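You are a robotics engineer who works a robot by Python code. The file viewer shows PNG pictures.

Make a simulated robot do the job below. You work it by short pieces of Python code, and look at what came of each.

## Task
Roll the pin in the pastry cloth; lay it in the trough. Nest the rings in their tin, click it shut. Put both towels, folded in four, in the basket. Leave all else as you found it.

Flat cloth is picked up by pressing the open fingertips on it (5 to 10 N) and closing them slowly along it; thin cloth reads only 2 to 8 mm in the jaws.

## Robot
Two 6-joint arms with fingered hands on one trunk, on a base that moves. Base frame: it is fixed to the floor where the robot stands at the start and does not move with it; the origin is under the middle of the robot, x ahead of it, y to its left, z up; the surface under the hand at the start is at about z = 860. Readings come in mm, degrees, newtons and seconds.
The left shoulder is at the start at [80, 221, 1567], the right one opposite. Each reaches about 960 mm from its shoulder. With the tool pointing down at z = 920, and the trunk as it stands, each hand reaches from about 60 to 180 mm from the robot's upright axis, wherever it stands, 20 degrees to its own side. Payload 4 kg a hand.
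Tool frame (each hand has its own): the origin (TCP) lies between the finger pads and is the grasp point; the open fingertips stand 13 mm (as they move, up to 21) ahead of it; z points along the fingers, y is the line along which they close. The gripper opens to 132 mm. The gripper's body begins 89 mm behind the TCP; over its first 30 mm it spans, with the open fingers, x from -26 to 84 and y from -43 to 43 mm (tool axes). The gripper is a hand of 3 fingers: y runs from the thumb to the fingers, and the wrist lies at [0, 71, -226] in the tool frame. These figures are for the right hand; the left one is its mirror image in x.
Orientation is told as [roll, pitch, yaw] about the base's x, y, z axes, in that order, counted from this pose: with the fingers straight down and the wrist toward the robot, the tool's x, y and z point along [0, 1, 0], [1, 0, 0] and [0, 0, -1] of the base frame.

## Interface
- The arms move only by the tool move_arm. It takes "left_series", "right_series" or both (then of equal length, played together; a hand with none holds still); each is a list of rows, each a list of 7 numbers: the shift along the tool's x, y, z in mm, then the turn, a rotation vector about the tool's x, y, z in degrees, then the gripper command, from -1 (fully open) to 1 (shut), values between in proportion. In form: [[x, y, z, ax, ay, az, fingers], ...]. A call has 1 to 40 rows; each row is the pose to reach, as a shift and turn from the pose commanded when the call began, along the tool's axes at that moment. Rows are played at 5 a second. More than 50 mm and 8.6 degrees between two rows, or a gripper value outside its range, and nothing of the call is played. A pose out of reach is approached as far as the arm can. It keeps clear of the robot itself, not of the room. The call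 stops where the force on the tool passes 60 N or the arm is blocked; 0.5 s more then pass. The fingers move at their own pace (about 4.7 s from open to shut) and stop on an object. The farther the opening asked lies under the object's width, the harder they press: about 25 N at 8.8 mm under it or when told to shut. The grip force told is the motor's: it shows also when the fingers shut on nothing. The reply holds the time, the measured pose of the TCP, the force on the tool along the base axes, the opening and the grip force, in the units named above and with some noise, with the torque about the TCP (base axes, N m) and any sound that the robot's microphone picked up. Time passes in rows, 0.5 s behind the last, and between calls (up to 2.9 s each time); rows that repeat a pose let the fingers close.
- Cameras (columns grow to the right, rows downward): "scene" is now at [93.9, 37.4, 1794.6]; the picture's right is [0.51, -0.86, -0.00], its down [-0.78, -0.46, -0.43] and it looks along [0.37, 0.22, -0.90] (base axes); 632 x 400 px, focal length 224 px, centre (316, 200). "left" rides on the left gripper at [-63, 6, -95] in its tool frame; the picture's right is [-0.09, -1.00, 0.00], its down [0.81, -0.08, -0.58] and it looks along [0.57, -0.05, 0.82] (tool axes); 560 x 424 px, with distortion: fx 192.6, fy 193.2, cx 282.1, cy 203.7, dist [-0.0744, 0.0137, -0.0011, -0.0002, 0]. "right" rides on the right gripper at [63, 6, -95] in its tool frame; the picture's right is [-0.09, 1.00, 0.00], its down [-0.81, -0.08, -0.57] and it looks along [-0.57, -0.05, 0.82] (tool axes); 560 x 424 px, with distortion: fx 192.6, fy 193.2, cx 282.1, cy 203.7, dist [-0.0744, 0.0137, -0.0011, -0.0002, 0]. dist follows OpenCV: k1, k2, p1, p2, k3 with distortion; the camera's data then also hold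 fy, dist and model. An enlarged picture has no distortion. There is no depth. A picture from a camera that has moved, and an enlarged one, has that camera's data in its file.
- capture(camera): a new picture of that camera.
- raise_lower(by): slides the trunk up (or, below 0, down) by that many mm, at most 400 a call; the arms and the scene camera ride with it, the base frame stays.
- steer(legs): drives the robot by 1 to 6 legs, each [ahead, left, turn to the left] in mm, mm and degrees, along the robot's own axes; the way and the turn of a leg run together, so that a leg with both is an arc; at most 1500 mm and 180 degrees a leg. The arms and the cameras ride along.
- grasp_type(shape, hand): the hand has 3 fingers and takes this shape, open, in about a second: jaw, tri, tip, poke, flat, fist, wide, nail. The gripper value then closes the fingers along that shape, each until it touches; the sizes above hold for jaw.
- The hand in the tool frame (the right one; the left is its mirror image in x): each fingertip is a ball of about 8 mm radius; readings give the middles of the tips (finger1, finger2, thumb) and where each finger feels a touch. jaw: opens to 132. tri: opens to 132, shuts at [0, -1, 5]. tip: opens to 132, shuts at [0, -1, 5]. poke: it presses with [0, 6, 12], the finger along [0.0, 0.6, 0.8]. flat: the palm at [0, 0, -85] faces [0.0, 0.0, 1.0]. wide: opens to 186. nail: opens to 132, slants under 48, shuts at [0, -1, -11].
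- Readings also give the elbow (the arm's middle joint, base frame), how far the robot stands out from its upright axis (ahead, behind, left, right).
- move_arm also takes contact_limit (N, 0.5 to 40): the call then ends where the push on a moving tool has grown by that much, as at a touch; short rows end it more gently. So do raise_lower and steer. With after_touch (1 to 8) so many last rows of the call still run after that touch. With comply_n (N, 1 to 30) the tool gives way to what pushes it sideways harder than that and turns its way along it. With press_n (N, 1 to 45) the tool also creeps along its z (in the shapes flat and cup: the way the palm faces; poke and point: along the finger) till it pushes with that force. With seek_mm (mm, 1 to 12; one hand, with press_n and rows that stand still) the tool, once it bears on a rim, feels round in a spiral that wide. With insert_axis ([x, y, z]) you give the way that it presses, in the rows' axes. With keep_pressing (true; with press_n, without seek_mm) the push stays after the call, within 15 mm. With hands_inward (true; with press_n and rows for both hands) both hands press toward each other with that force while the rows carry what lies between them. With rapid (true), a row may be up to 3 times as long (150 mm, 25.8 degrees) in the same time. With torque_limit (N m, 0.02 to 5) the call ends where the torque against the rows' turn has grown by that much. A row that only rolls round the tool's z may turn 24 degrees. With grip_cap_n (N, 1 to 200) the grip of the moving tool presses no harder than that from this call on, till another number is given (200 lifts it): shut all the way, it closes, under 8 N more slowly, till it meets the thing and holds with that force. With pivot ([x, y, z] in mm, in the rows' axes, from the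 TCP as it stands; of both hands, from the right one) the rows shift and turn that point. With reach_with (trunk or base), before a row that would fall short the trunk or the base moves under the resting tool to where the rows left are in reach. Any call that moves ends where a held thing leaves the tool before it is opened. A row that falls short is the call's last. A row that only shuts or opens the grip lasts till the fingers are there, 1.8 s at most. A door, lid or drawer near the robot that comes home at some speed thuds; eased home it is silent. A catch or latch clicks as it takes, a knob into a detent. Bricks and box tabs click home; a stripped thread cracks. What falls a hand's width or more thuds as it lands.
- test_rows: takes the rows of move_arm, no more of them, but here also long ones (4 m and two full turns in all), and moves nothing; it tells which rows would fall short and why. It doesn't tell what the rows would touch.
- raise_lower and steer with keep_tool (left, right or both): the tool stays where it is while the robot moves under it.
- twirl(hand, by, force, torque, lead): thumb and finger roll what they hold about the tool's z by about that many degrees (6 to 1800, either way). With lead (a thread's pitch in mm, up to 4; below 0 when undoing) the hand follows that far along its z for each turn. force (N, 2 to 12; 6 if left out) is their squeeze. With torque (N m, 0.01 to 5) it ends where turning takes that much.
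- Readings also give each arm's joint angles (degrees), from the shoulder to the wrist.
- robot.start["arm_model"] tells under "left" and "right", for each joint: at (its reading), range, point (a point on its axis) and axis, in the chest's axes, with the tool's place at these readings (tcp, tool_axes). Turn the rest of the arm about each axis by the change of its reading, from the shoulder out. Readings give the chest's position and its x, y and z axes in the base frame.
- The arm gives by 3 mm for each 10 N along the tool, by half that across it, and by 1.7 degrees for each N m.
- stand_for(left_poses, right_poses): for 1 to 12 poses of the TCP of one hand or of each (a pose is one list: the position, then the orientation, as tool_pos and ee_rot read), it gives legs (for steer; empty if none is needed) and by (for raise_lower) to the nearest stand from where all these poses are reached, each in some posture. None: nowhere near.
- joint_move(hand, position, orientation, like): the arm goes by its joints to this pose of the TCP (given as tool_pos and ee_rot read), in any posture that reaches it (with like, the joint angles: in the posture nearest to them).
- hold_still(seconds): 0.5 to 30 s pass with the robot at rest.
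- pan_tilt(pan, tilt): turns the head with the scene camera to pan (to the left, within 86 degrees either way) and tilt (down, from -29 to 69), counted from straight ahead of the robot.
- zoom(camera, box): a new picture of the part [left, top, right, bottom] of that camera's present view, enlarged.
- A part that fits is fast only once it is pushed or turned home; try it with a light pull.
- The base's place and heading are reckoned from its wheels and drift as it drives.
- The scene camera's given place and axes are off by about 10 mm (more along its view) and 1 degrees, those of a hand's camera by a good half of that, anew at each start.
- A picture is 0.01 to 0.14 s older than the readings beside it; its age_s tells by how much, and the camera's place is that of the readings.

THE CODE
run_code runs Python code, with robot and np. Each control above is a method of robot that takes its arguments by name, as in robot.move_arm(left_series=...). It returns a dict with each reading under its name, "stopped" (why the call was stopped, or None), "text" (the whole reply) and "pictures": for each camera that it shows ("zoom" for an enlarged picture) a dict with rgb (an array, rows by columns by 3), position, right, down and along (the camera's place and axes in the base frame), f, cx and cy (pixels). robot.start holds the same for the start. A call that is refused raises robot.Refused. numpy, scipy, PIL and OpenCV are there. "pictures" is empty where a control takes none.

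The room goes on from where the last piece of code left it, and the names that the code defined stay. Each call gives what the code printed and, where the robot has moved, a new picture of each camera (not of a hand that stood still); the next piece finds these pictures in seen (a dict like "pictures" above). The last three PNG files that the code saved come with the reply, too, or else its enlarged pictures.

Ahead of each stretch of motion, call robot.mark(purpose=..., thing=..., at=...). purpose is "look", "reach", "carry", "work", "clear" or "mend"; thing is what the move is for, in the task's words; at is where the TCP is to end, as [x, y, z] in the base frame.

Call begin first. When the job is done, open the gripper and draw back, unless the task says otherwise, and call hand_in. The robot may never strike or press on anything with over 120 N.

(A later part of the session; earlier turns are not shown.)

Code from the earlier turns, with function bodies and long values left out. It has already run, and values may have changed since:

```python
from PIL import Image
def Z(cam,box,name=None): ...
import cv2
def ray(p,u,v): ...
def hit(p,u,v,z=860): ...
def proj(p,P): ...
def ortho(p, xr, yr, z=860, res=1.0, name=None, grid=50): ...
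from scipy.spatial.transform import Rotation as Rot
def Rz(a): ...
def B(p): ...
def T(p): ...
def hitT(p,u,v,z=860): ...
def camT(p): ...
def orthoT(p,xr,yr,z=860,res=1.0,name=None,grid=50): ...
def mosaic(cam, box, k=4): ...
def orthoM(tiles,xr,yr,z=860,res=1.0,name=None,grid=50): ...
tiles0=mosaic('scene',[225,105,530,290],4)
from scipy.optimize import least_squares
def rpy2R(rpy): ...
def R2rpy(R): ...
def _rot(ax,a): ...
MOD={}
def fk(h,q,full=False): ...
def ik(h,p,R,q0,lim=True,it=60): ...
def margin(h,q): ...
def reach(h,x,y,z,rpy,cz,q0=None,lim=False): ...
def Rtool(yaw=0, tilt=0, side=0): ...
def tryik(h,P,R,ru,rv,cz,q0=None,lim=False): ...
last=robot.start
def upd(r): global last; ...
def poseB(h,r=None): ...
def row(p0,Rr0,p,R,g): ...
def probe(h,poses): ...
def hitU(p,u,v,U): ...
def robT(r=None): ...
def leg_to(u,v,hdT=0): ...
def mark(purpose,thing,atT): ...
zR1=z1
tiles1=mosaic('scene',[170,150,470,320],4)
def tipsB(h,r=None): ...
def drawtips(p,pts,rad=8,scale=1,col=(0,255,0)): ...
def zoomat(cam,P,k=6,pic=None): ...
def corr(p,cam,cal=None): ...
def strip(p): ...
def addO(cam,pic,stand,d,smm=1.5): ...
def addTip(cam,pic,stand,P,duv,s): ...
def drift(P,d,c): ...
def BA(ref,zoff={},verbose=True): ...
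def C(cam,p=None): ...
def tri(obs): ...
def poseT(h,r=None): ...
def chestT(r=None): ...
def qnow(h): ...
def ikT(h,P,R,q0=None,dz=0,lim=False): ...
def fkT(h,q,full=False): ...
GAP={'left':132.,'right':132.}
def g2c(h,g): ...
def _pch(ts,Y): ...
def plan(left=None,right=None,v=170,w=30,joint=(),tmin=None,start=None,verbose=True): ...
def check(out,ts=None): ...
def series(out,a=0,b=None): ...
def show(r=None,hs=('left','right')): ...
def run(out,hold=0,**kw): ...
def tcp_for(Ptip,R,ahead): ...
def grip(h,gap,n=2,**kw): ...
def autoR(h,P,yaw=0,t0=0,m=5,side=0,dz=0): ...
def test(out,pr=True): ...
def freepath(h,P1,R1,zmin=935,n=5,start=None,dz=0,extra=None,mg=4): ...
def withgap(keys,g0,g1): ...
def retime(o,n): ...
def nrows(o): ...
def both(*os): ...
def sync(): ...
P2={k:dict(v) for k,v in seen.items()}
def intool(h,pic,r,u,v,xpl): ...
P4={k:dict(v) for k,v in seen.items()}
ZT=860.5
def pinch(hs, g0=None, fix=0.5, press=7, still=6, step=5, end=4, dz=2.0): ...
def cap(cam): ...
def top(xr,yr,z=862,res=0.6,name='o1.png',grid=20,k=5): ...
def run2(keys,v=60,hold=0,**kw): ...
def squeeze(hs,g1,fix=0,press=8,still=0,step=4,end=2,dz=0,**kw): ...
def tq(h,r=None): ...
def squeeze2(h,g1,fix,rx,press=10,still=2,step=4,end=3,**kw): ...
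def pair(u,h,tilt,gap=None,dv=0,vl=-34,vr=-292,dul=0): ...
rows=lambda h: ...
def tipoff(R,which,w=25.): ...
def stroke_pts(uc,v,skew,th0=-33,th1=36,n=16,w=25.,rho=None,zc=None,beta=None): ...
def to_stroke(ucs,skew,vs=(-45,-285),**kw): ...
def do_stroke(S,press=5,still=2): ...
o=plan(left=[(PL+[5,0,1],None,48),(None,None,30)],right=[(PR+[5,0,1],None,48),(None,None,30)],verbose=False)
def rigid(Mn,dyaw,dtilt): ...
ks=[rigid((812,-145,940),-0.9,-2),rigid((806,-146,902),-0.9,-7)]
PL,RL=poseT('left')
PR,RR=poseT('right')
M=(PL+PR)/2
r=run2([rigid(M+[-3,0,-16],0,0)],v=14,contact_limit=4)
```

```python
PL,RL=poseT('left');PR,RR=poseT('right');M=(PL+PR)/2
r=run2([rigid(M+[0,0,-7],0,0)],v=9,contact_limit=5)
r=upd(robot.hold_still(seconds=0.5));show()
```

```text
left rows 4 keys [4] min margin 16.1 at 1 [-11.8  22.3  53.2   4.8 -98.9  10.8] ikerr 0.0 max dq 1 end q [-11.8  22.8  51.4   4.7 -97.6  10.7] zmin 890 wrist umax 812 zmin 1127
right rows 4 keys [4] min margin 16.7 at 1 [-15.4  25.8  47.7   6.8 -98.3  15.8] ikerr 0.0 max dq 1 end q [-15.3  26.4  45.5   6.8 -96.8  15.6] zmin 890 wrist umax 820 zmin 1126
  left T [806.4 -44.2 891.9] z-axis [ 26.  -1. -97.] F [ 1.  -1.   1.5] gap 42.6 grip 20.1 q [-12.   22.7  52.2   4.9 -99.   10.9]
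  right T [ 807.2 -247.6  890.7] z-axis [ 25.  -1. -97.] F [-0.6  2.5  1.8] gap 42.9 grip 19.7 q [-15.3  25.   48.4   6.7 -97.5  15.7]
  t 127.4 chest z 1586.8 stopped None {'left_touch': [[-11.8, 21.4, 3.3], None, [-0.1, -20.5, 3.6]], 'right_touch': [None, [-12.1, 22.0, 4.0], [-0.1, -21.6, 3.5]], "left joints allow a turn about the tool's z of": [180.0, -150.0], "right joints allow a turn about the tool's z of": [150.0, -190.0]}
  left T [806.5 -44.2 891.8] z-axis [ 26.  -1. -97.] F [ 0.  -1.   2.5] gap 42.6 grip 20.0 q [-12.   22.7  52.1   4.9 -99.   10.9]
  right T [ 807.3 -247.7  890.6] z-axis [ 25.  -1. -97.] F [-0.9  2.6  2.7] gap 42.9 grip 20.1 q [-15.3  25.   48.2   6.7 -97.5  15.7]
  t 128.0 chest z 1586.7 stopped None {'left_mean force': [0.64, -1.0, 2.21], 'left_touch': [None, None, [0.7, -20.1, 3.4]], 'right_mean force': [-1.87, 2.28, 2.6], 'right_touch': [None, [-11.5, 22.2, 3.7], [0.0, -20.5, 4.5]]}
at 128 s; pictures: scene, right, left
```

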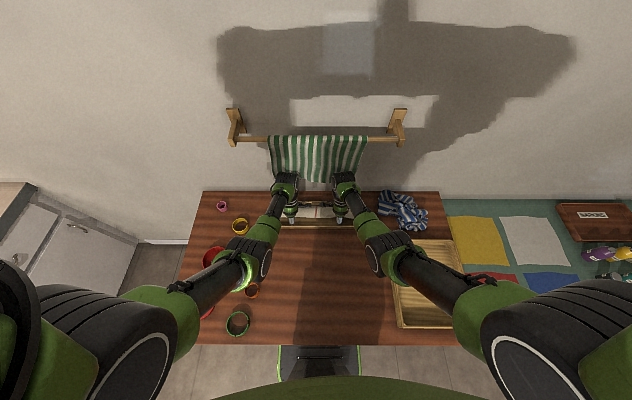

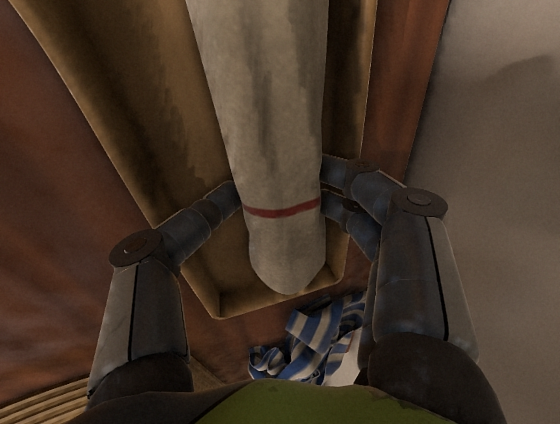

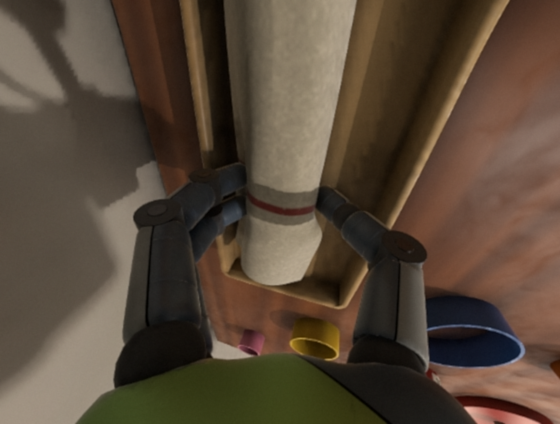

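```python
sync();GAP['left']=GAP['right']=43.
PL,RL=poseT('left');PR,RR=poseT('right')
mark('clear','rolled pin',(740,-290,945))
o=plan(left=[(PL+[-1,0,2],None,64),(PL+[-12,0,50],Rtool(0,17),66),((735,-10,955),Rtool(-10,18),70)],
       right=[(PR+[-1,0,2],None,64),(PR+[-12,0,50],Rtool(0,17),66),((735,-290,955),Rtool(10,18),60)],v=[30,70,120])
if test(o):
    r=run(o,grip_cap_n=200)
    ts=top((620,900),(-440,100),z=895);
```

```text
left rows 12 keys [4, 8, 12] min margin 0.7 at 12 [ -11.1    5.4   86.5   -2.4 -114.3    1.6] ikerr 0.0 max dq 6 end q [ -11.1    5.4   86.5   -2.4 -114.3    1.6] zmin 892 wrist umax 816 zmin 1128
right rows 12 keys [4, 8, 12] min margin 0.7 at 12 [ -14.5    6.3   85.5   -1.1 -114.3    5.5] ikerr 0.0 max dq 7 end q [ -14.5    6.3   85.5   -1.1 -114.3    5.5] zmin 891 wrist umax 818 zmin 1127
  left T [735.4  -9.  953.1] z-axis [ 31.  -1. -95.] F [-0.1  0.4  0.4] gap 69.4 grip 0.1 q [ -11.2    4.9   87.1   -2.3 -114.1    1.4]
  right T [ 735.1 -290.3  954. ] z-axis [ 31.   0. -95.] F [ 0.4  0.  -0.1] gap 59.8 grip 0.1 q [ -14.3    5.7   86.3   -0.9 -114.3    5.5]
  t 133.2 chest z 1586.6 stopped None {"left joints allow a turn about the tool's z of": [170.0, -170.0], "right joints allow a turn about the tool's z of": [160.0, -180.0]}
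at 133 s; pictures: scene, right, left, o1.png
```

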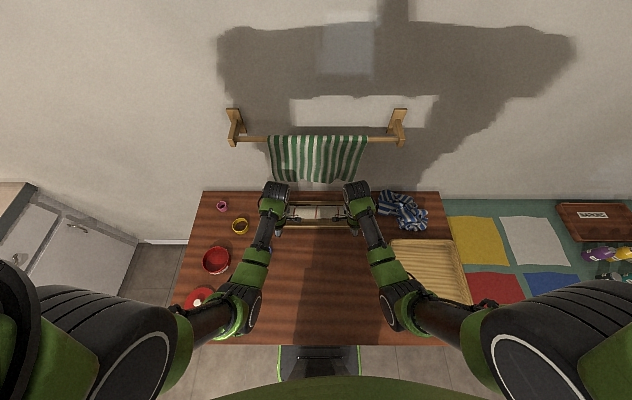

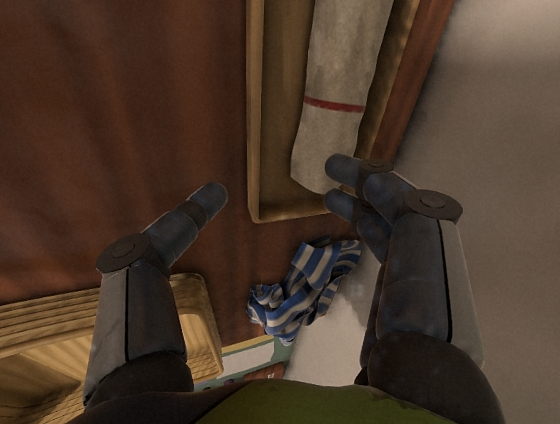

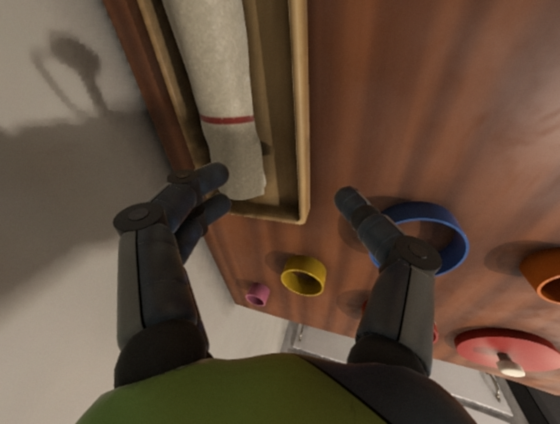

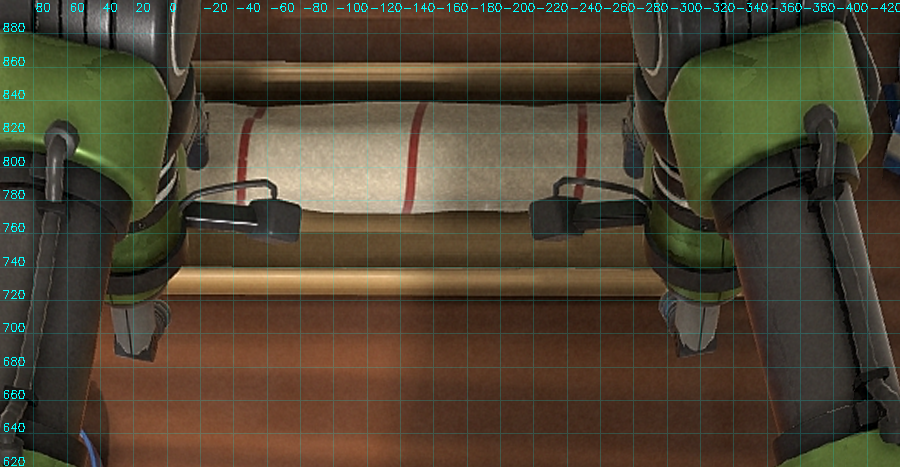

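```python
P6={k:dict(v) for k,v in seen.items()};r6=last
TT=np.linspace(0,2*np.pi,72,endpoint=False)
def circ(u,v,r,z): return B(np.stack([u+r*np.cos(TT),v+r*np.sin(TT),np.full_like(TT,z)],1))
def cmask(rgb,col):
    f=cv2.GaussianBlur(rgb.astype(np.float32),(0,0),1.0)+2;R,G,Bl=f[...,0],f[...,1],f[...,2];s=R+G+Bl;r,g,b=R/s,G/s,Bl/s
    return dict(blue=b>0.33,green=g>0.345,yellow=(g>0.345)&(b<0.2),pink=(b>0.255)&(g<0.28),orange=(b<0.135)&(g>0.24),red=(g<0.225)&(r>0.55),white=(r<0.42))[col]
def fitcyl(pics,col,x0,z0=None,fixh=False,fixr=False,draw=None,pad=12,rw=None):
    z0=ZT if z0 is None else z0;ang=np.linspace(0,2*np.pi,48,endpoint=False);D=np.stack([np.cos(ang),np.sin(ang)],1);data=[]
    for p in pics:
        m=cmask(p['rgb'],col).astype(np.uint8)
        uv=proj(p,np.vstack([circ(x0[0],x0[1],x0[2]+pad,z0),circ(x0[0],x0[1],x0[2]+pad,z0+x0[3])]))
        roi=np.zeros_like(m);cv2.fillConvexPoly(roi,cv2.convexHull(uv.astype(np.int32)),1)
        m=cv2.morphologyEx(m*roi,cv2.MORPH_OPEN,np.ones((2,2)))
        n,lab,st,_=cv2.connectedComponentsWithStats(m);keep=[i for i in range(1,n) if st[i,4]>0.15*st[1:,4].max()]
        ys,xs=np.nonzero(np.isin(lab,keep));pts=np.stack([xs,ys],1)+0.0
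        sc=np.linalg.norm(np.ptp(proj(p,circ(x0[0],x0[1],x0[2],z0+x0[3])),axis=0))/np.sqrt(2)/(2*x0[2])
        data.append((p,(pts@D.T).max(0)+0.5,sc))
    def full(x): return [x[0],x[1],x0[2] if fixr else x[2],x0[3] if fixh else x[3]]
    def res(x):
        u,v,r,h=full(x);P=np.vstack([circ(u,v,r,z0),circ(u,v,r,z0+h)])
        return np.concatenate([((proj(p,P)@D.T).max(0)-s)/sc for p,s,sc in data])
    s=least_squares(res,np.array(x0,float),loss='cauchy',f_scale=0.5);x=np.array(full(s.x))
    if draw is not None:
        for p,_,_ in data:
            im=np.ascontiguousarray(p['rgb'].copy());uv=proj(p,np.vstack([circ(*x[:3],z0),circ(*x[:3],z0+x[3])]))
            for a,b in uv: cv2.circle(im,(int(a),int(b)),1,(255,255,255),-1)
            lo=np.maximum(uv.min(0)-20,0).astype(int);hi=(uv.max(0)+20).astype(int)
            draw.append(cv2.resize(im[lo[1]:hi[1],lo[0]:hi[0]],(200,200)))
    return x,np.median(np.abs(s.fun))
def best(tiles,P):
    sc=[min(*proj(t,B(P))[0],*(np.array(t['rgb'].shape[1::-1])-proj(t,B(P))[0])) for t in tiles];return tiles[int(np.argmax(sc))]
t1=[corr(t,'scene') for t in tiles1]
RG=dict(blue=(625,92,45,35),green=(362,145,39,35),yellow=(750,197,33,35),orange=(475,108,27,35),pink=(848,298,21,35),red=(600,272,54,45))
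dr=[]
for c,x0 in RG.items():
    x,e=fitcyl([best(t1,(x0[0],x0[1],880))],c,x0,draw=dr);print(c,x,round(e,2));RG[c]=x
dr2=[]
for c in('green','yellow','pink','red'):
    x0=RG[c];x,e=fitcyl([C('scene',zoomat('scene',B((x0[0],x0[1],880)),6,C('scene')))],c,x0,draw=dr2);print('now',c,x,round(e,2))
for c in('blue','orange','green'):
    x0=RG[c];x,e=fitcyl([C('left',P4['left'])],c,x0,draw=dr2);print('left cam',c,x,round(e,2))
Image.fromarray(np.vstack([np.hstack(dr+[dr[0]*0]),np.hstack(dr2)])).save('t1.png')
```

```text
blue [619.3  88.9  47.6  27.9] 0.19
green [357.3 140.9  42.   24.4] 0.22
yellow [745.7 194.9  35.3  28.8] 0.21
orange [471.  103.8  25.7  33. ] 0.24
pink [846.3 299.5  22.3  28.4] 0.23
red [597.8 279.2  54.6  13.3] 0.33
now green [360.5 152.6  51.8   0. ] 3.71
now yellow [744.1 195.5  34.8  28.2] 0.16
now pink [844.2 299.8  21.9  28.3] 0.09
now red [593.3 278.6  54.4  15.5] 0.33
left cam blue [617.2  87.7  46.2  28.1] 0.25
left cam orange [472.7 103.   25.8  29.2] 0.25
left cam green [359.5 139.   40.6  28.4] 0.26
at 133 s; pictures: t1.png
```

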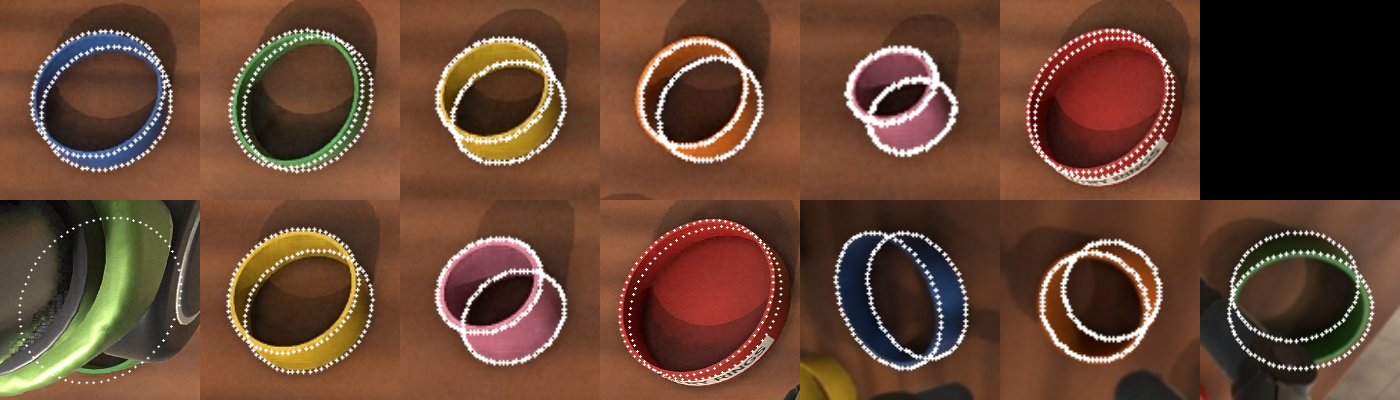

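```python
dr=[]
x,e=fitcyl([C('scene',P4['scene'])],'white',(618,-405,15,30),draw=dr,fixh=True);print(x,e)
x,e=fitcyl([corr(zR1,'right')],'white',(618,-405,15,30),draw=dr);print(x,e)
x,e=fitcyl([C('right',P2['right'])],'white',(618,-405,15,30),draw=dr);print(x,e)
Image.fromarray(np.hstack(dr)).save('t1.png')
t0=[corr(t,'scene') for t in tiles0]
a=orthoM(t0,(300,720),(-800,-400),z=960,res=0.7,grid=20);b=orthoM([C('scene',P4['scene'])],(300,720),(-800,-400),z=960,res=0.7,grid=20)
Image.fromarray(np.hstack([a,b])).save('o1.png');print(T(t0[0]['position']),T(C('scene',P4['scene'])['position']))
a=orthoM(t0,(340,680),(190,380),z=897,res=0.4,grid=10);b=orthoM(t1,(340,680),(190,380),z=897,res=0.4,grid=10);c=orthoT(C('left',P2['left']),(340,680),(190,380),z=897,res=0.4,grid=10)
Image.fromarray(np.hstack([a,b,c])).save('o2.png');print(T(C('left',P2['left'])['position']))
```

```text
[ 616.  -407.5   16.3   30. ] 0.3801099672011292
[ 618.  -409.9   15.5   28.4] 0.1611415897812733
[ 618.8 -412.2   15.8   28.8] 0.41737488526838484
[ 103.7    8.  1797.1] [ 246.1 -160.4 1822.9]
[ 538.   273.7 1050.8]
at 133 s; pictures: t1.png, o1.png, o2.png
```

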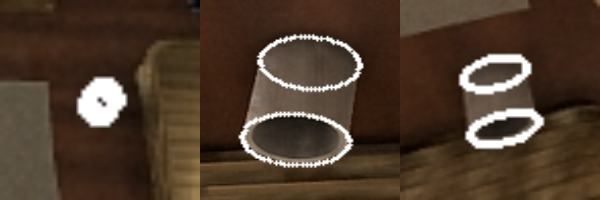

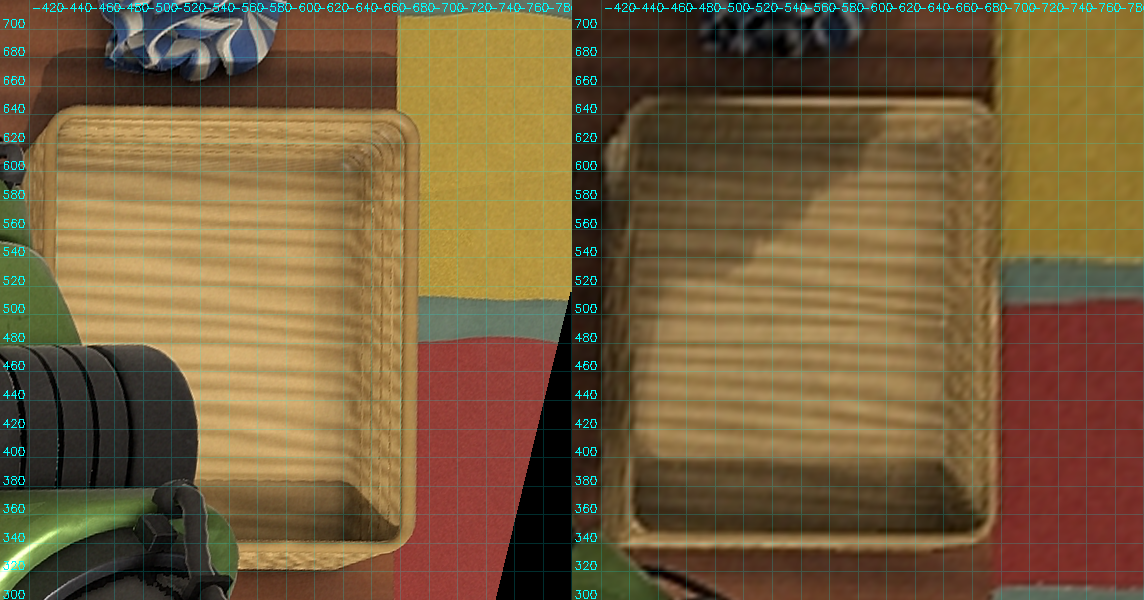

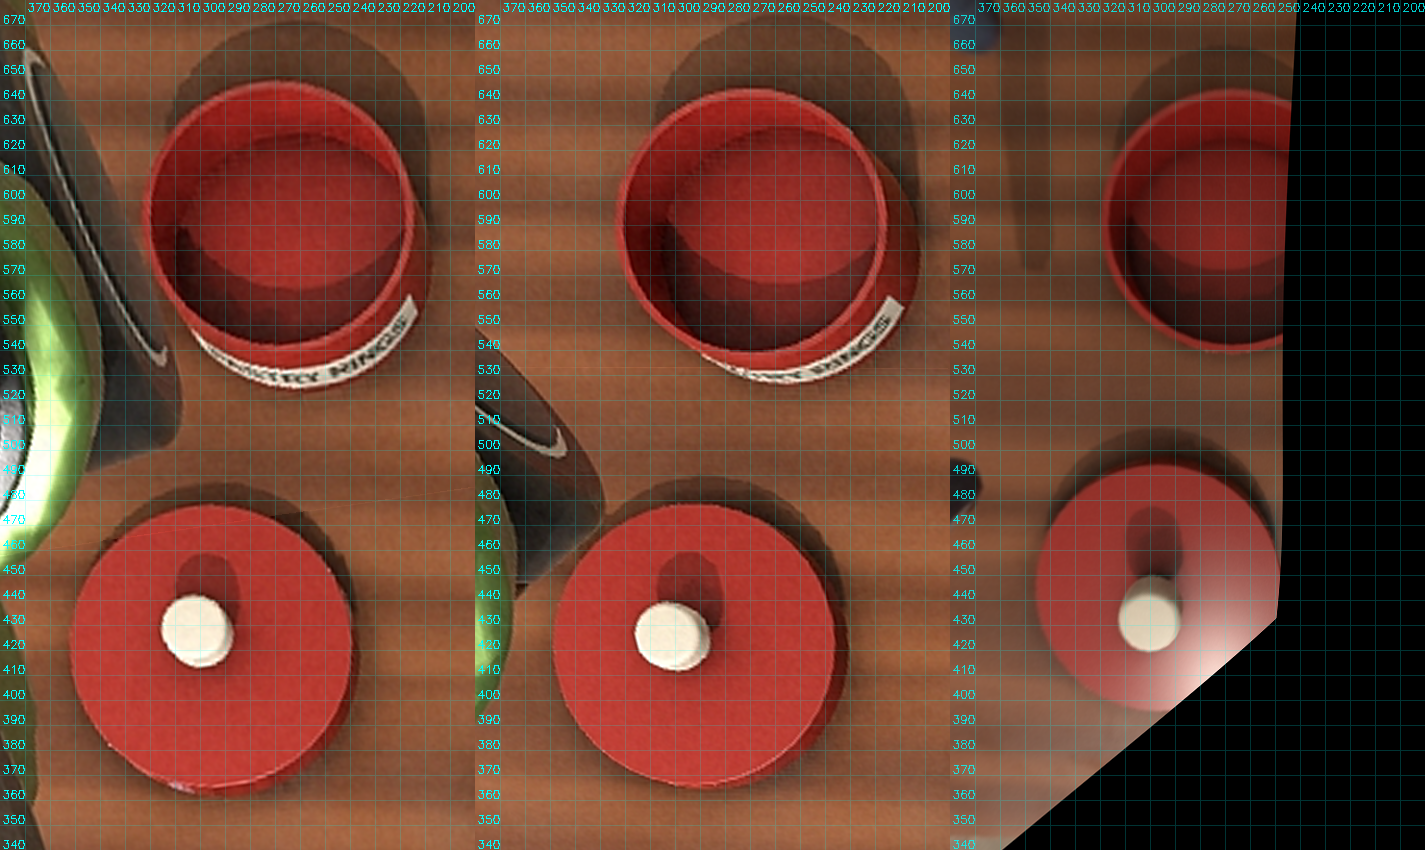

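```python
def ikS(h,P,yaw,ru,rv,cz,tilt=0):
    q=MOD[h]['at'].copy()
    q=np.array([-10,5,90,0,-110,0.])
    for s in np.linspace(0,1,5):
        q,e=tryik(h,np.array(P,float),Rz(yaw*s)@Rtool(0,tilt),ru,rv,cz,q)
    return q,e
pts=dict(blue=(618,88,889),green=(358,140,889),yellow=(745,195,889),orange=(472,103,889),pink=(845,300,889),tin=(591,268,910),tinup=(591,268,945),lid=(427,302,892))
for ru,rv,cz in [(200,70,1540),(200,70,1480),(240,70,1540),(240,70,1586)]:
    print('stand',ru,rv,cz)
    for n,P in pts.items():
        s=''
        for yaw in(-90,-120,-150,90):
            q,e=ikS('left',P,yaw,ru,rv,cz);s+=f' | {yaw}: '+('X' if e>1 else f'{q.round().astype(int)} m{margin("left",q):.0f}')
        print('  ',n,s)
    s=''
    for yaw in(60,90,120,150):
        q,e=ikS('right',pts['tinup'],yaw,ru,rv,cz);s+=f' | {yaw}: '+('X' if e>1 else f'{q.round().astype(int)} m{margin("right",q):.0f}')
    print('   R tin',s)
for yaw,t in[(0,0),(0,6),(-30,0),(-50,0),(30,0),(50,0),(160,0)]:
    print(yaw,t,ikS('right',(618,-409,888),yaw,240,-163,1586,t)[0],ikS('right',(618,-409,940),yaw,240,-163,1586,t)[0])
```

```text
stand 200 70 1540
   blue  | -90: [ -39    9   77  -32 -110  -56] m5 | -120: [-41   3  84 -39 -95 -80] m20 | -150: [ -41   -2   90  -38  -76 -104] m39 | 90: [-21  -3  91  39 -75 105] m40
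   green  | -90: [ -71  -22  108  -14 -123  -23] m-8 | -120: [ -79  -25  109  -27 -114  -46] m1 | -150: [ -85  -29  112  -36 -100  -66] m15 | 90: [-46 -40 117  35 -51 119] m26
   yellow  | -90: [-20  19  63 -37 -96 -70] m19 | -120: [-20  13  72 -40 -80 -94] m35 | -150: [ -18    7   79  -33  -61 -123] m49 | 90: [ -3  14  70  40 -84  88] m31
   orange  | -90: [ -53   -9   97  -26 -119  -43] m-4 | -120: [ -58  -13  101  -36 -106  -66] m9 | -150: [-60 -18 105 -40 -87 -88] m28 | 90: [-31 -23 109  37 -67 112] m38
   pink  | -90: [ -6  57  -8 -46 -63 -57] m-10 | -120: [ -5  64 -26 -66 -40 -61] m-28 | -150: [  -3   21   60  -27  -49 -135] m37 | 90: [  8  39  30  40 -79  70] m28
   tin  | -90: [ -16   -9  100  -39 -102  -78] m13 | -120: [ -17  -14  105  -39  -82 -101] m33 | -150: [ -13  -19  109  -30  -62 -130] m38 | 90: [  9 -10 101  40 -97  84] m18
   tinup  | -90: [ -16   -9  106  -40 -106  -82] m9 | -120: [ -17  -15  111  -39  -87 -105] m28 | -150: [ -13  -19  115  -28  -67 -133] m32 | 90: [   9  -10  107   40 -101   88] m14
   lid  | -90: [-22 -34 115 -37 -97 -68] m18 | -120: [-24 -39 117 -41 -77 -87] m27 | -150: [ -15  -44  119  -36  -50 -118] m22 | 90: [  30  -32  114   35 -102   62] m13
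   R tin  | 60: [ -54   39   40   -4 -119   -6] m-4 | 90: [ -58   35   46  -22 -115  -36] m-0 | 120: [ -60   29   57  -35 -106  -63] m9 | 150: [-61  22  68 -40 -91 -89] m24
stand 200 70 1480
   blue  | -90: [ -39    8   88  -35 -119  -62] m-4 | -120: [ -41    3   95  -40 -103  -86] m12 | -150: [ -41   -3  101  -37  -84 -110] m31 | 90: [-21  -3 101  37 -83 111] m32
   green  | -90: [ -71  -23  118  -17 -132  -26] m-17 | -120: [ -79  -26  120  -30 -123  -51] m-8 | -150: [ -85  -31  123  -37 -108  -72] m7 | 90: [-45 -43 128  32 -59 125] m19
   yellow  | -90: [ -20   17   75  -39 -105  -77] m10 | -120: [ -20   11   84  -39  -88 -101] m27 | -150: [ -18    6   90  -30  -70 -129] m43 | 90: [ -3  13  82  40 -92  95] m23
   orange  | -90: [ -53   -9  107  -29 -128  -49] m-13 | -120: [ -58  -14  111  -38 -113  -73] m2 | -150: [-60 -19 116 -40 -95 -94] m20 | 90: [-31 -25 119  35 -75 118] m28
   pink  | -90: [ -6  32  53 -40 -90 -82] m25 | -120: [ -5  75 -41 -70 -38 -55] m-43 | -150: [  -3   77  -48 -107  -21  -45] m-50 | 90: [  8  32  52  40 -91  80] m24
   tin  | -90: [ -16   -9  110  -41 -109  -85] m6 | -120: [ -17  -14  115  -39  -90 -107] m25 | -150: [ -13  -19  119  -27  -71 -135] m28 | 90: [   9  -10  111   41 -105   91] m10
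   tinup  | -90: [ -16   -8  115  -42 -114  -89] m1 | -120: [ -17  -14  120  -39  -95 -111] m20 | -150: [ -13  -19  125  -27  -76 -138] m22 | 90: [   9   -9  117   42 -109   95] m6
   lid  | -90: [ -22  -35  126  -38 -104  -74] m11 | -120: [-23 -41 128 -40 -83 -93] m19 | -150: [ -15  -47  130  -32  -57 -124] m17 | 90: [  30  -33  125   36 -110   67] m5
   R tin  | 60: [ -54   36   56   -5 -131   -7] m-16 | 90: [ -58   33   60  -25 -126  -41] m-11 | 120: [ -60   28   68  -37 -114  -70] m1 | 150: [-61  22  78 -40 -99 -96] m16
stand 240 70 1540
   blue  | -90: [ -42    4   83  -31 -113  -53] m2 | -120: [-45  -1  89 -39 -98 -77] m17 | -150: [ -45   -7   95  -39  -79 -100] m36 | 90: [-24  -8  96  38 -74 107] m41
   green  | -90: [ -81  -24  109   -7 -124  -11] m-9 | -120: [ -90  -25  110  -22 -118  -35] m-3 | -150: [ -98  -29  112  -32 -107  -55] m8 | 90: [-65 -44 118  26 -40 140] m22
   yellow  | -90: [-21  12  72 -37 -99 -70] m16 | -120: [-22   6  80 -40 -82 -94] m33 | -150: [ -20    1   86  -33  -63 -122] m50 | 90: [ -3   7  79  40 -85  90] m30
   orange  | -90: [ -60  -12  100  -22 -122  -36] m-7 | -120: [ -65  -16  103  -34 -109  -60] m6 | -150: [-68 -21 107 -39 -92 -81] m23 | 90: [-37 -28 112  36 -61 116] m35
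   pink  | -90: [ -6  26  52 -40 -85 -77] m30 | -120: [ -6  67 -39 -77 -37 -47] m-41 | -150: [  -3   69  -46 -119  -23  -32] m-48 | 90: [  9  27  50  40 -86  75] m29
   tin  | -90: [ -19  -15  105  -38 -103  -76] m12 | -120: [-19 -20 110 -39 -83 -98] m32 | -150: [ -15  -25  113  -31  -61 -126] m34 | 90: [ 10 -16 107  40 -97  82] m18
   tinup  | -90: [ -19  -15  111  -39 -107  -80] m8 | -120: [ -19  -20  116  -39  -87 -102] m28 | -150: [ -15  -26  119  -30  -66 -130] m28 | 90: [  10  -16  113   40 -102   86] m13
   lid  | -90: [-29 -39 117 -35 -98 -60] m17 | -120: [-34 -44 119 -40 -81 -77] m22 | -150: [ -27  -49  120  -41  -54 -103] m17 | 90: [  38  -37  116   31 -105   53] m10
   R tin  | 60: [ -58   33   51   -2 -124   -3] m-9 | 90: [ -61   31   54  -21 -120  -34] m-5 | 120: [ -64   25   63  -34 -110  -62] m5 | 150: [-65  19  72 -40 -95 -87] m20
stand 240 70 1586
   blue  | -90: [ -42    6   73  -29 -106  -49] m9 | -120: [-45   0  80 -38 -92 -72] m23 | -150: [-45  -5  86 -40 -73 -95] m42 | 90: [-24  -7  87  40 -67 102] m48
   green  | -90: [ -81  -22  100   -7 -117  -10] m-2 | -120: [ -90  -24  101  -20 -112  -32] m3 | -150: [ -98  -27  103  -31 -101  -51] m9 | 90: [-65 -41 109  29 -34 136] m25
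   yellow  | -90: [-21  15  61 -37 -92 -65] m23 | -120: [-22   8  70 -41 -76 -89] m39 | -150: [ -20    3   77  -36  -57 -116] m56 | 90: [ -3   9  69  41 -79  85] m36
   orange  | -90: [ -60  -11   91  -21 -114  -33] m1 | -120: [ -65  -14   94  -33 -103  -56] m12 | -150: [-68 -19  98 -39 -86 -76] m29 | 90: [-37 -26 102  38 -56 111] m40
   pink  | -90: [ -7  53  -9 -48 -59 -52] m-11 | -120: [ -6  22  50 -42 -61 -97] m48 | -150: [  -3   61  -35 -112  -22  -40] m-37 | 90: [  9  33  31  41 -76  67] m29
   tin  | -90: [-19 -13  97 -38 -97 -71] m18 | -120: [-19 -19 101 -40 -77 -93] m38 | -150: [ -15  -24  104  -33  -55 -122] m42 | 90: [ 10 -15  98  39 -91  78] m24
   tinup  | -90: [ -19  -14  103  -38 -101  -75] m14 | -120: [-19 -20 108 -40 -82 -97] m33 | -150: [ -15  -25  111  -32  -60 -125] m36 | 90: [ 10 -16 105  40 -96  81] m19
   lid  | -90: [-29 -36 108 -34 -93 -56] m22 | -120: [-34 -41 109 -41 -76 -73] m25 | -150: [-27 -46 111 -45 -50 -98] m20 | 90: [ 38 -34 107  31 -99  49] m16
   R tin  | 60: [ -58   37   35   -2 -112   -2] m3 | 90: [ -61   34   41  -19 -110  -30] m5 | 120: [ -64   28   51  -33 -102  -56] m13 | 150: [-65  20  63 -40 -88 -82] m27
0 0 [   3.6    0.1   79.6   -2.8 -119.8   -4.1] [   3.6   -1.6   90.4   -3.1 -128.8   -4.6]
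0 6 [   3.9   -3.9   85.    -2.5 -115.2   -4.2] [   3.9   -5.4   95.4   -2.7 -124.    -4.7]
-30 0 [   9.3   -0.8   80.6   14.7 -117.3   23.1] [   9.3   -2.5   91.3   16.2 -126.    25.9]
-50 0 [  12.8   -2.6   82.6   24.7 -111.9   40. ] [  12.8   -4.3   93.2   26.5 -119.9   44.3]
30 0 [  -1.9   -1.5   81.4  -19.6 -115.2  -30.8] [  -1.9   -3.2   92.   -21.4 -123.6  -34.4]
50 0 [  -5.1   -3.8   83.8  -28.6 -108.6  -47.1] [  -5.2   -5.4   94.3  -30.5 -116.3  -51.9]
160 0 [  -0.2  -20.6   98.5  -19.6  -41.5 -149.4] [  -0.2  -22.5  108.8  -17.1  -49.5 -153. ]
at 133 s; pictures: none, as the robot has not moved
```

```python
sync()
WR=np.array([617.,-409.,887.5]);RW=Rtool(160,0)
kr=withgap(freepath('right',WR+[0,0,32],RW,zmin=945,n=5),GAP['right'],48)
kl=withgap(freepath('left',(690,-10,955),Rtool(-150,0),zmin=950,n=5),GAP['left'],108)
o=both(plan(right=kr,joint=True,w=38),plan(left=kl,joint=True,w=38))
print(o['right'][0][::3],o['left'][0][::3])
mark('reach','smallest ring',WR)
if test(o):
    r=run(o)
    dr=[];x,e=fitcyl([C('right',zoomat('right',B(WR-[0,0,12]),3,cap('right')))],'white',(617,-409,15,29.5),draw=dr,fixh=True,pad=8);print(x,e)
    Image.fromarray(np.hstack(dr)).save('t1.png')
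```

```text
right rows 24 keys [5, 9, 14, 19, 24] min margin 1.2 at 1 [ -14.3    5.8   85.9   -1.9 -113.8    3.4] ikerr 0.0 max dq 9 end q [   0.3  -22.4  105.2  -17.7  -46.  -152.1] zmin 920 wrist umax 732 zmin 1145
left rows 22 keys [5, 9, 13, 17, 22] min margin 1.4 at 1 [ -10.9    5.3   86.4   -3.2 -113.6   -0.9] ikerr 0.0 max dq 7 end q [ -18.6   -8.8  100.1  -31.7  -65.9 -124.9] zmin 952 wrist umax 732 zmin 1181
[[ 735.1 -290.3  954. ]
 [ 726.7 -302.1  953. ]
 [ 706.5 -320.1  952.3]
 [ 689.5 -338.8  952.1]
 [ 675.3 -353.3  952.1]
 [ 660.8 -367.3  950.5]
 [ 647.3 -381.   948.1]
 [ 627.5 -398.   931.9]
 [ 617.  -409.   919.5]] [[735.4  -9.  953.1]
 [733.1  -9.4 952.5]
 [725.1  -9.4 951.9]
 [719.3  -9.4 951.8]
 [712.8  -9.4 952.1]
 [706.2 -10.1 952.6]
 [700.3  -9.8 953.6]
 [692.9 -10.3 954. ]
 [690.  -10.  955. ]]
  right T [ 616.4 -409.   919.7] z-axis [  -0.    0. -100.] F [ 0.2 -0.4  0.3] gap 48.3 grip 0.0 q [   0.7  -22.7  105.5  -17.3  -45.8 -152.4]
  left T [689.8 -10.6 955.1] z-axis [   0.    0. -100.] F [ 0.4 -0.1 -0.4] gap 109.1 grip 0.0 q [ -19.3   -9.1  100.5  -32.5  -66.3 -124. ]
  t 138.6 chest z 1586.6 stopped None {"left joints allow a turn about the tool's z of": [30.0, -80.0], "right joints allow a turn about the tool's z of": [110.0, -10.0]}
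[ 616.7 -404.6   14.8   29.5] 0.3072239142879204
at 139 s; pictures: scene, right, left, t1.png
```

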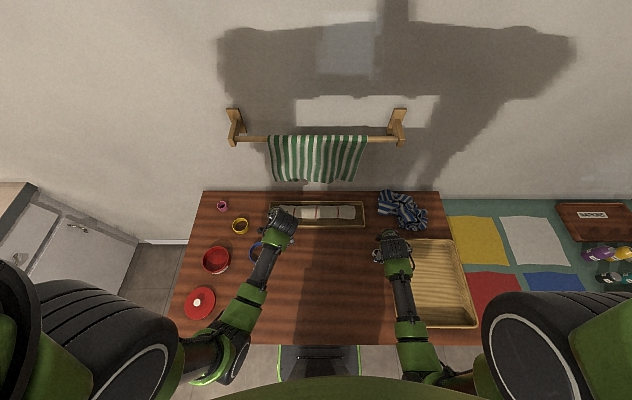

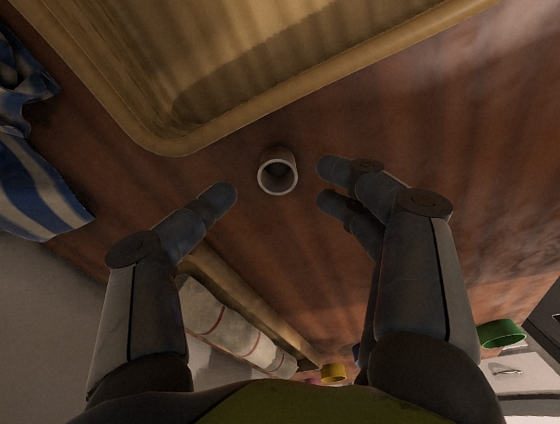

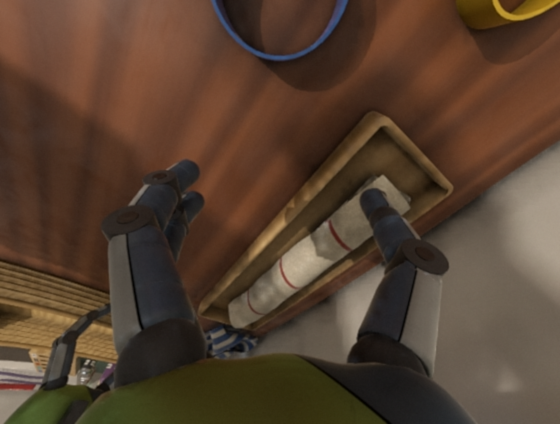

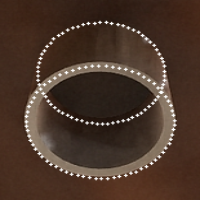

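```python
def take(h,P,R,D,cap_=8,v=50):
    o=plan(**{h:[(P,R,D+13)]},v=v,verbose=False);r=run(o,contact_limit=None) if False else run(o)
    P1_,_=poseT(h)
    o=plan(**{h:[(P,R,D+1),(None,None,D-14)]},verbose=False);r=run(o,hold=2,grip_cap_n=cap_)
    print(r[h+'_fingertips']);return r
WR=np.array([617.,-406.,887.5])
r=take('right',WR,RW,30)
```

```text
right T [ 617.  -406.3  887.6] z-axis [  -0.    0. -100.] F [-0.3 -0.5  0.4] gap 42.9 grip 0.0 q [   0.2  -21.3   99.   -18.9  -41.1 -150.1]
  t 139.8 chest z 1586.6 stopped None {"right joints allow a turn about the tool's z of": [130.0, -10.0]}
  right T [ 616.9 -405.5  887.1] z-axis [   1.   -1. -100.] F [-0.6 -0.4  0.8] gap 24.0 grip 5.7 q [  -0.5  -21.5   98.9  -20.4  -40.6 -148.6]
  t 142.0 chest z 1586.6 stopped None {'left_mean force': [0.45, 0.25, -0.42], 'right_mean force': [-0.09, -0.71, 0.46], 'right_touch': [[7.5, 13.5, 4.2], [-8.8, 16.1, 5.3], [-0.6, -12.5, 4.1]], "right joints allow a turn about the tool's z of": [130.0, -10.0]}
[[11.8, 19.0, 5.4], [-11.2, 21.0, 5.0], [-0.3, -19.1, 3.2]]
at 142 s; pictures: scene, right
```

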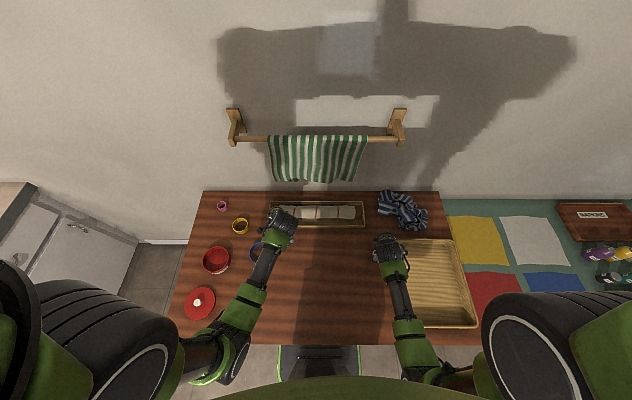

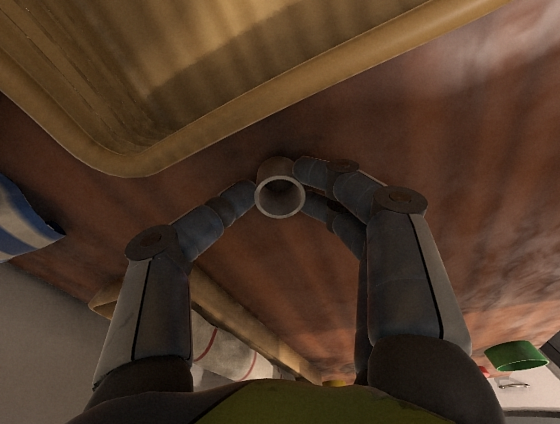

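```python
GAP['right']=0.
P,R=poseT('right')
mark('carry','smallest ring',(578,-150,950))
o=plan(right=[(P+[0,3,25],None,None),((612,-385,950),Rtool(155,0),None)],v=[60,90])
r=run(o,grip_cap_n=10)
r=upd(robot.steer(legs=[leg_to(203,70)]));show();print(robT())
```

```text
right rows 6 keys [3, 6] min margin 23.0 at 3 [  -1.7  -22.1  103.5  -20.1  -45.  -149. ] ikerr 0.0 max dq 5 end q [  -7.3  -23.1  110.8  -24.9  -55.1 -139.3] zmin 887 wrist umax 549 zmin 1112
  right T [ 612.2 -385.9  950.5] z-axis [  -0.   -0. -100.] F [-0.5 -0.9 -0.2] gap 22.4 grip 6.6 q [  -6.9  -23.6  111.4  -24.9  -55.  -139.3]
  t 143.8 chest z 1586.6 stopped None {'right_touch': [[7.0, 13.8, 5.3], [-8.9, 15.3, 5.1], [-0.5, -12.8, 4.4]], "right joints allow a turn about the tool's z of": [90.0, -20.0]}
  left T [649.6 226.2 954.9] z-axis [   0.    0. -100.] F [ 0.3 -0.1  0. ] gap 109.1 grip 0.1 q [ -19.3   -9.1  100.5  -32.4  -66.2 -124. ]
  right T [ 573.  -149.1  950.6] z-axis [  -0.    0. -100.] F [-0.3 -0.2 -0.2] gap 22.4 grip 7.4 q [  -6.7  -23.5  111.3  -24.5  -55.1 -139.6]
  t 146.2 chest z 1586.6 stopped None {'right_touch': [[7.7, 14.5, 5.2], [-9.3, 14.7, 4.6], [0.2, -12.5, 3.7]]}
[205.5  72.6   0.1]
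at 146 s; pictures: scene, right, left
```

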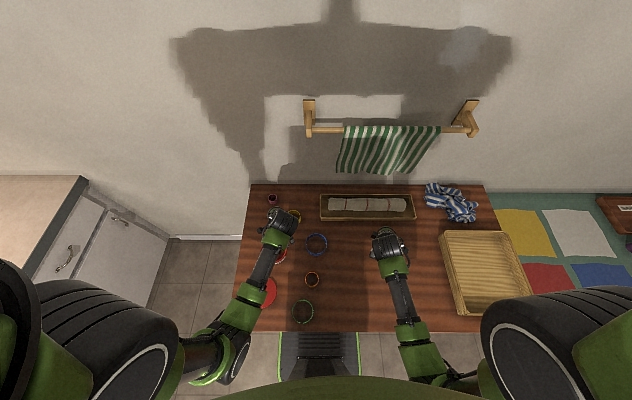

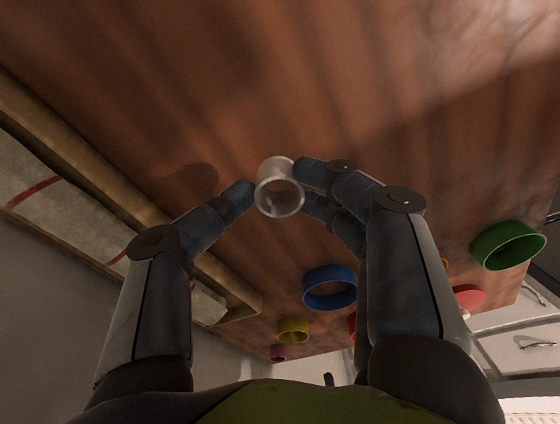

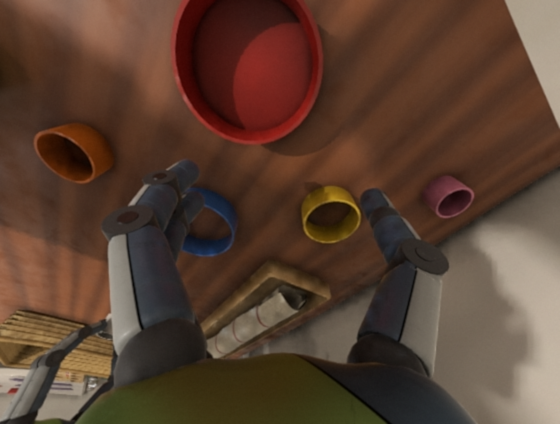

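```python
P7={k:dict(v) for k,v in seen.items()};r7=last
RAD=dict(blue=46.,green=40.,yellow=33.5,orange=27.,pink=21.,white=15.,red=54.)
dr=[];dr2=[]
for c in('blue','green','orange','pink'):
    x0=[*RG[c][:2],RAD[c],29.5];x,e=fitcyl([C('scene',zoomat('scene',B((x0[0],x0[1],880)),6,C('scene')))],c,x0,draw=dr,fixh=True);print('scene',c,x,round(e,2),'was',RG[c][:2])
for c in('orange','yellow','pink'):
    x0=[*RG[c][:2],RAD[c],29.5];x,e=fitcyl([C('left',zoomat('left',B((x0[0],x0[1],880)),3,C('left')))],c,x0,draw=dr,fixh=True);print('left',c,x,round(e,2))
Image.fromarray(np.hstack(dr)).save('t1.png')
orthoT(C('left'),(520,660),(200,340),z=895,res=0.25,grid=10,name='o1.png');print(T(C('left')['position']))
z=Z('scene',[315,175,420,240],'z1.png')
```

```text
scene blue [616.6  88.4  46.7  29.5] 0.09 was [619.3  88.9]
scene green [354.9 138.7  41.1  29.5] 0.1 was [357.3 140.9]
scene orange [469.4 104.7  26.   29.5] 0.23 was [471.  103.8]
scene pink [843.2 299.1  21.3  29.5] 0.21 was [846.3 299.5]
left orange [478.4 107.2  25.5  29.5] 0.26
left yellow [744.1 193.7  33.1  29.5] 0.16
left pink [842.7 296.4  20.1  29.5] 0.27
[ 610.9  279.2 1057.1]
at 146 s; pictures: t1.png, o1.png, z1.png
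```

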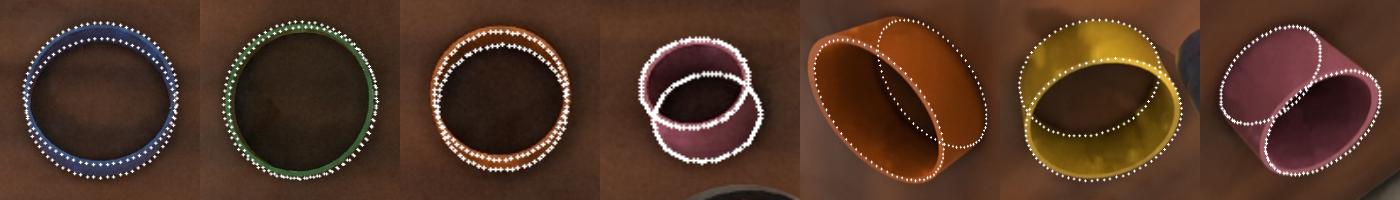

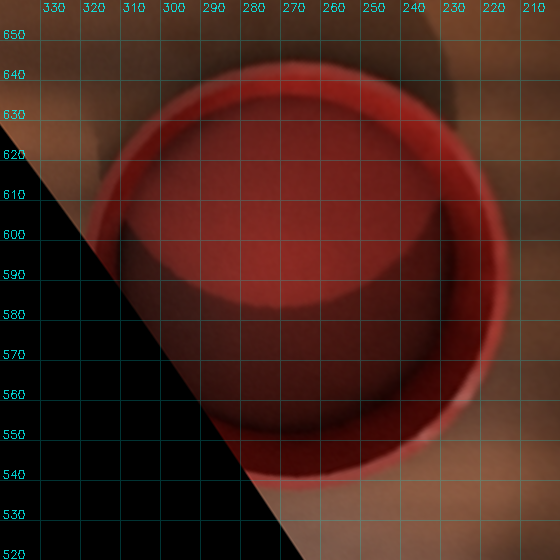

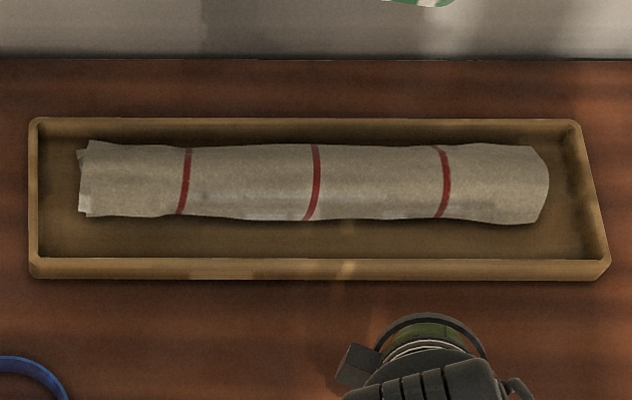

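```python
GAP['left']=109.
RL=Rtool(-150,0);RP=dict(blue=(617,88),green=(355.5,139),yellow=(743.5,194),orange=(470,104),pink=(843,298));ZG=887.5
def reachring(c,R=None,zt=945,vv=170):
    R=RL if R is None else R
    P0,_=poseT('left');P=np.array([*RP[c],ZG]);D=2*RAD[c];d=P-P0;d[2]=0;L=np.linalg.norm(d);d/=L
    ks=[]
    if P0[2]<zt-15: ks.append((P0+d*8+[0,0,zt-12-P0[2]],None,None))
    ks+=[(np.r_[(P-d*22)[:2],zt-8],R,D+15),(P+[0,0,20],R,D+15),(P,R,D+14)]
    o=plan(left=ks,v=[80,vv,90,50][-len(ks):])
    mark('reach',c+' ring',P)
    if test(o): return run(o)
def closering(h,c,cap_=9):
    D=2*RAD[c];o=plan(**{h:[(None,None,D),(None,None,D-16)]},verbose=False);r=run(o,hold=2,grip_cap_n=cap_);print(r[h+'_fingertips']);return r
r=reachring('blue')
dr=[];x,e=fitcyl([cap('left')],'blue',(617,88,46,29.5),draw=dr,fixh=True);print(x,e)
```

```text
left rows 9 keys [4, 7, 9] min margin 40.2 at 4 [ -38.3   -3.5   91.8  -38.1  -74.8 -106.1] ikerr 0.0 max dq 6 end q [-41.4  -0.3  79.9 -40.2 -70.1 -97.8] zmin 888 wrist umax 588 zmin 1113
  left T [617.3  87.2 887.7] z-axis [   0.    0. -100.] F [0.3 0.1 0.3] gap 107.8 grip 0.0 q [-42.   -0.7  80.5 -40.7 -70.6 -97.1]
  t 149.3 chest z 1586.6 stopped None {'right_touch': [[6.7, 12.6, 4.7], [-9.5, 15.3, 4.6], [-0.3, -12.9, 4.4]], "left joints allow a turn about the tool's z of": [50.0, -290.0]}
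[619.4  87.8  45.4  29.5] 0.2493196649390636
at 149 s; pictures: scene, left
```

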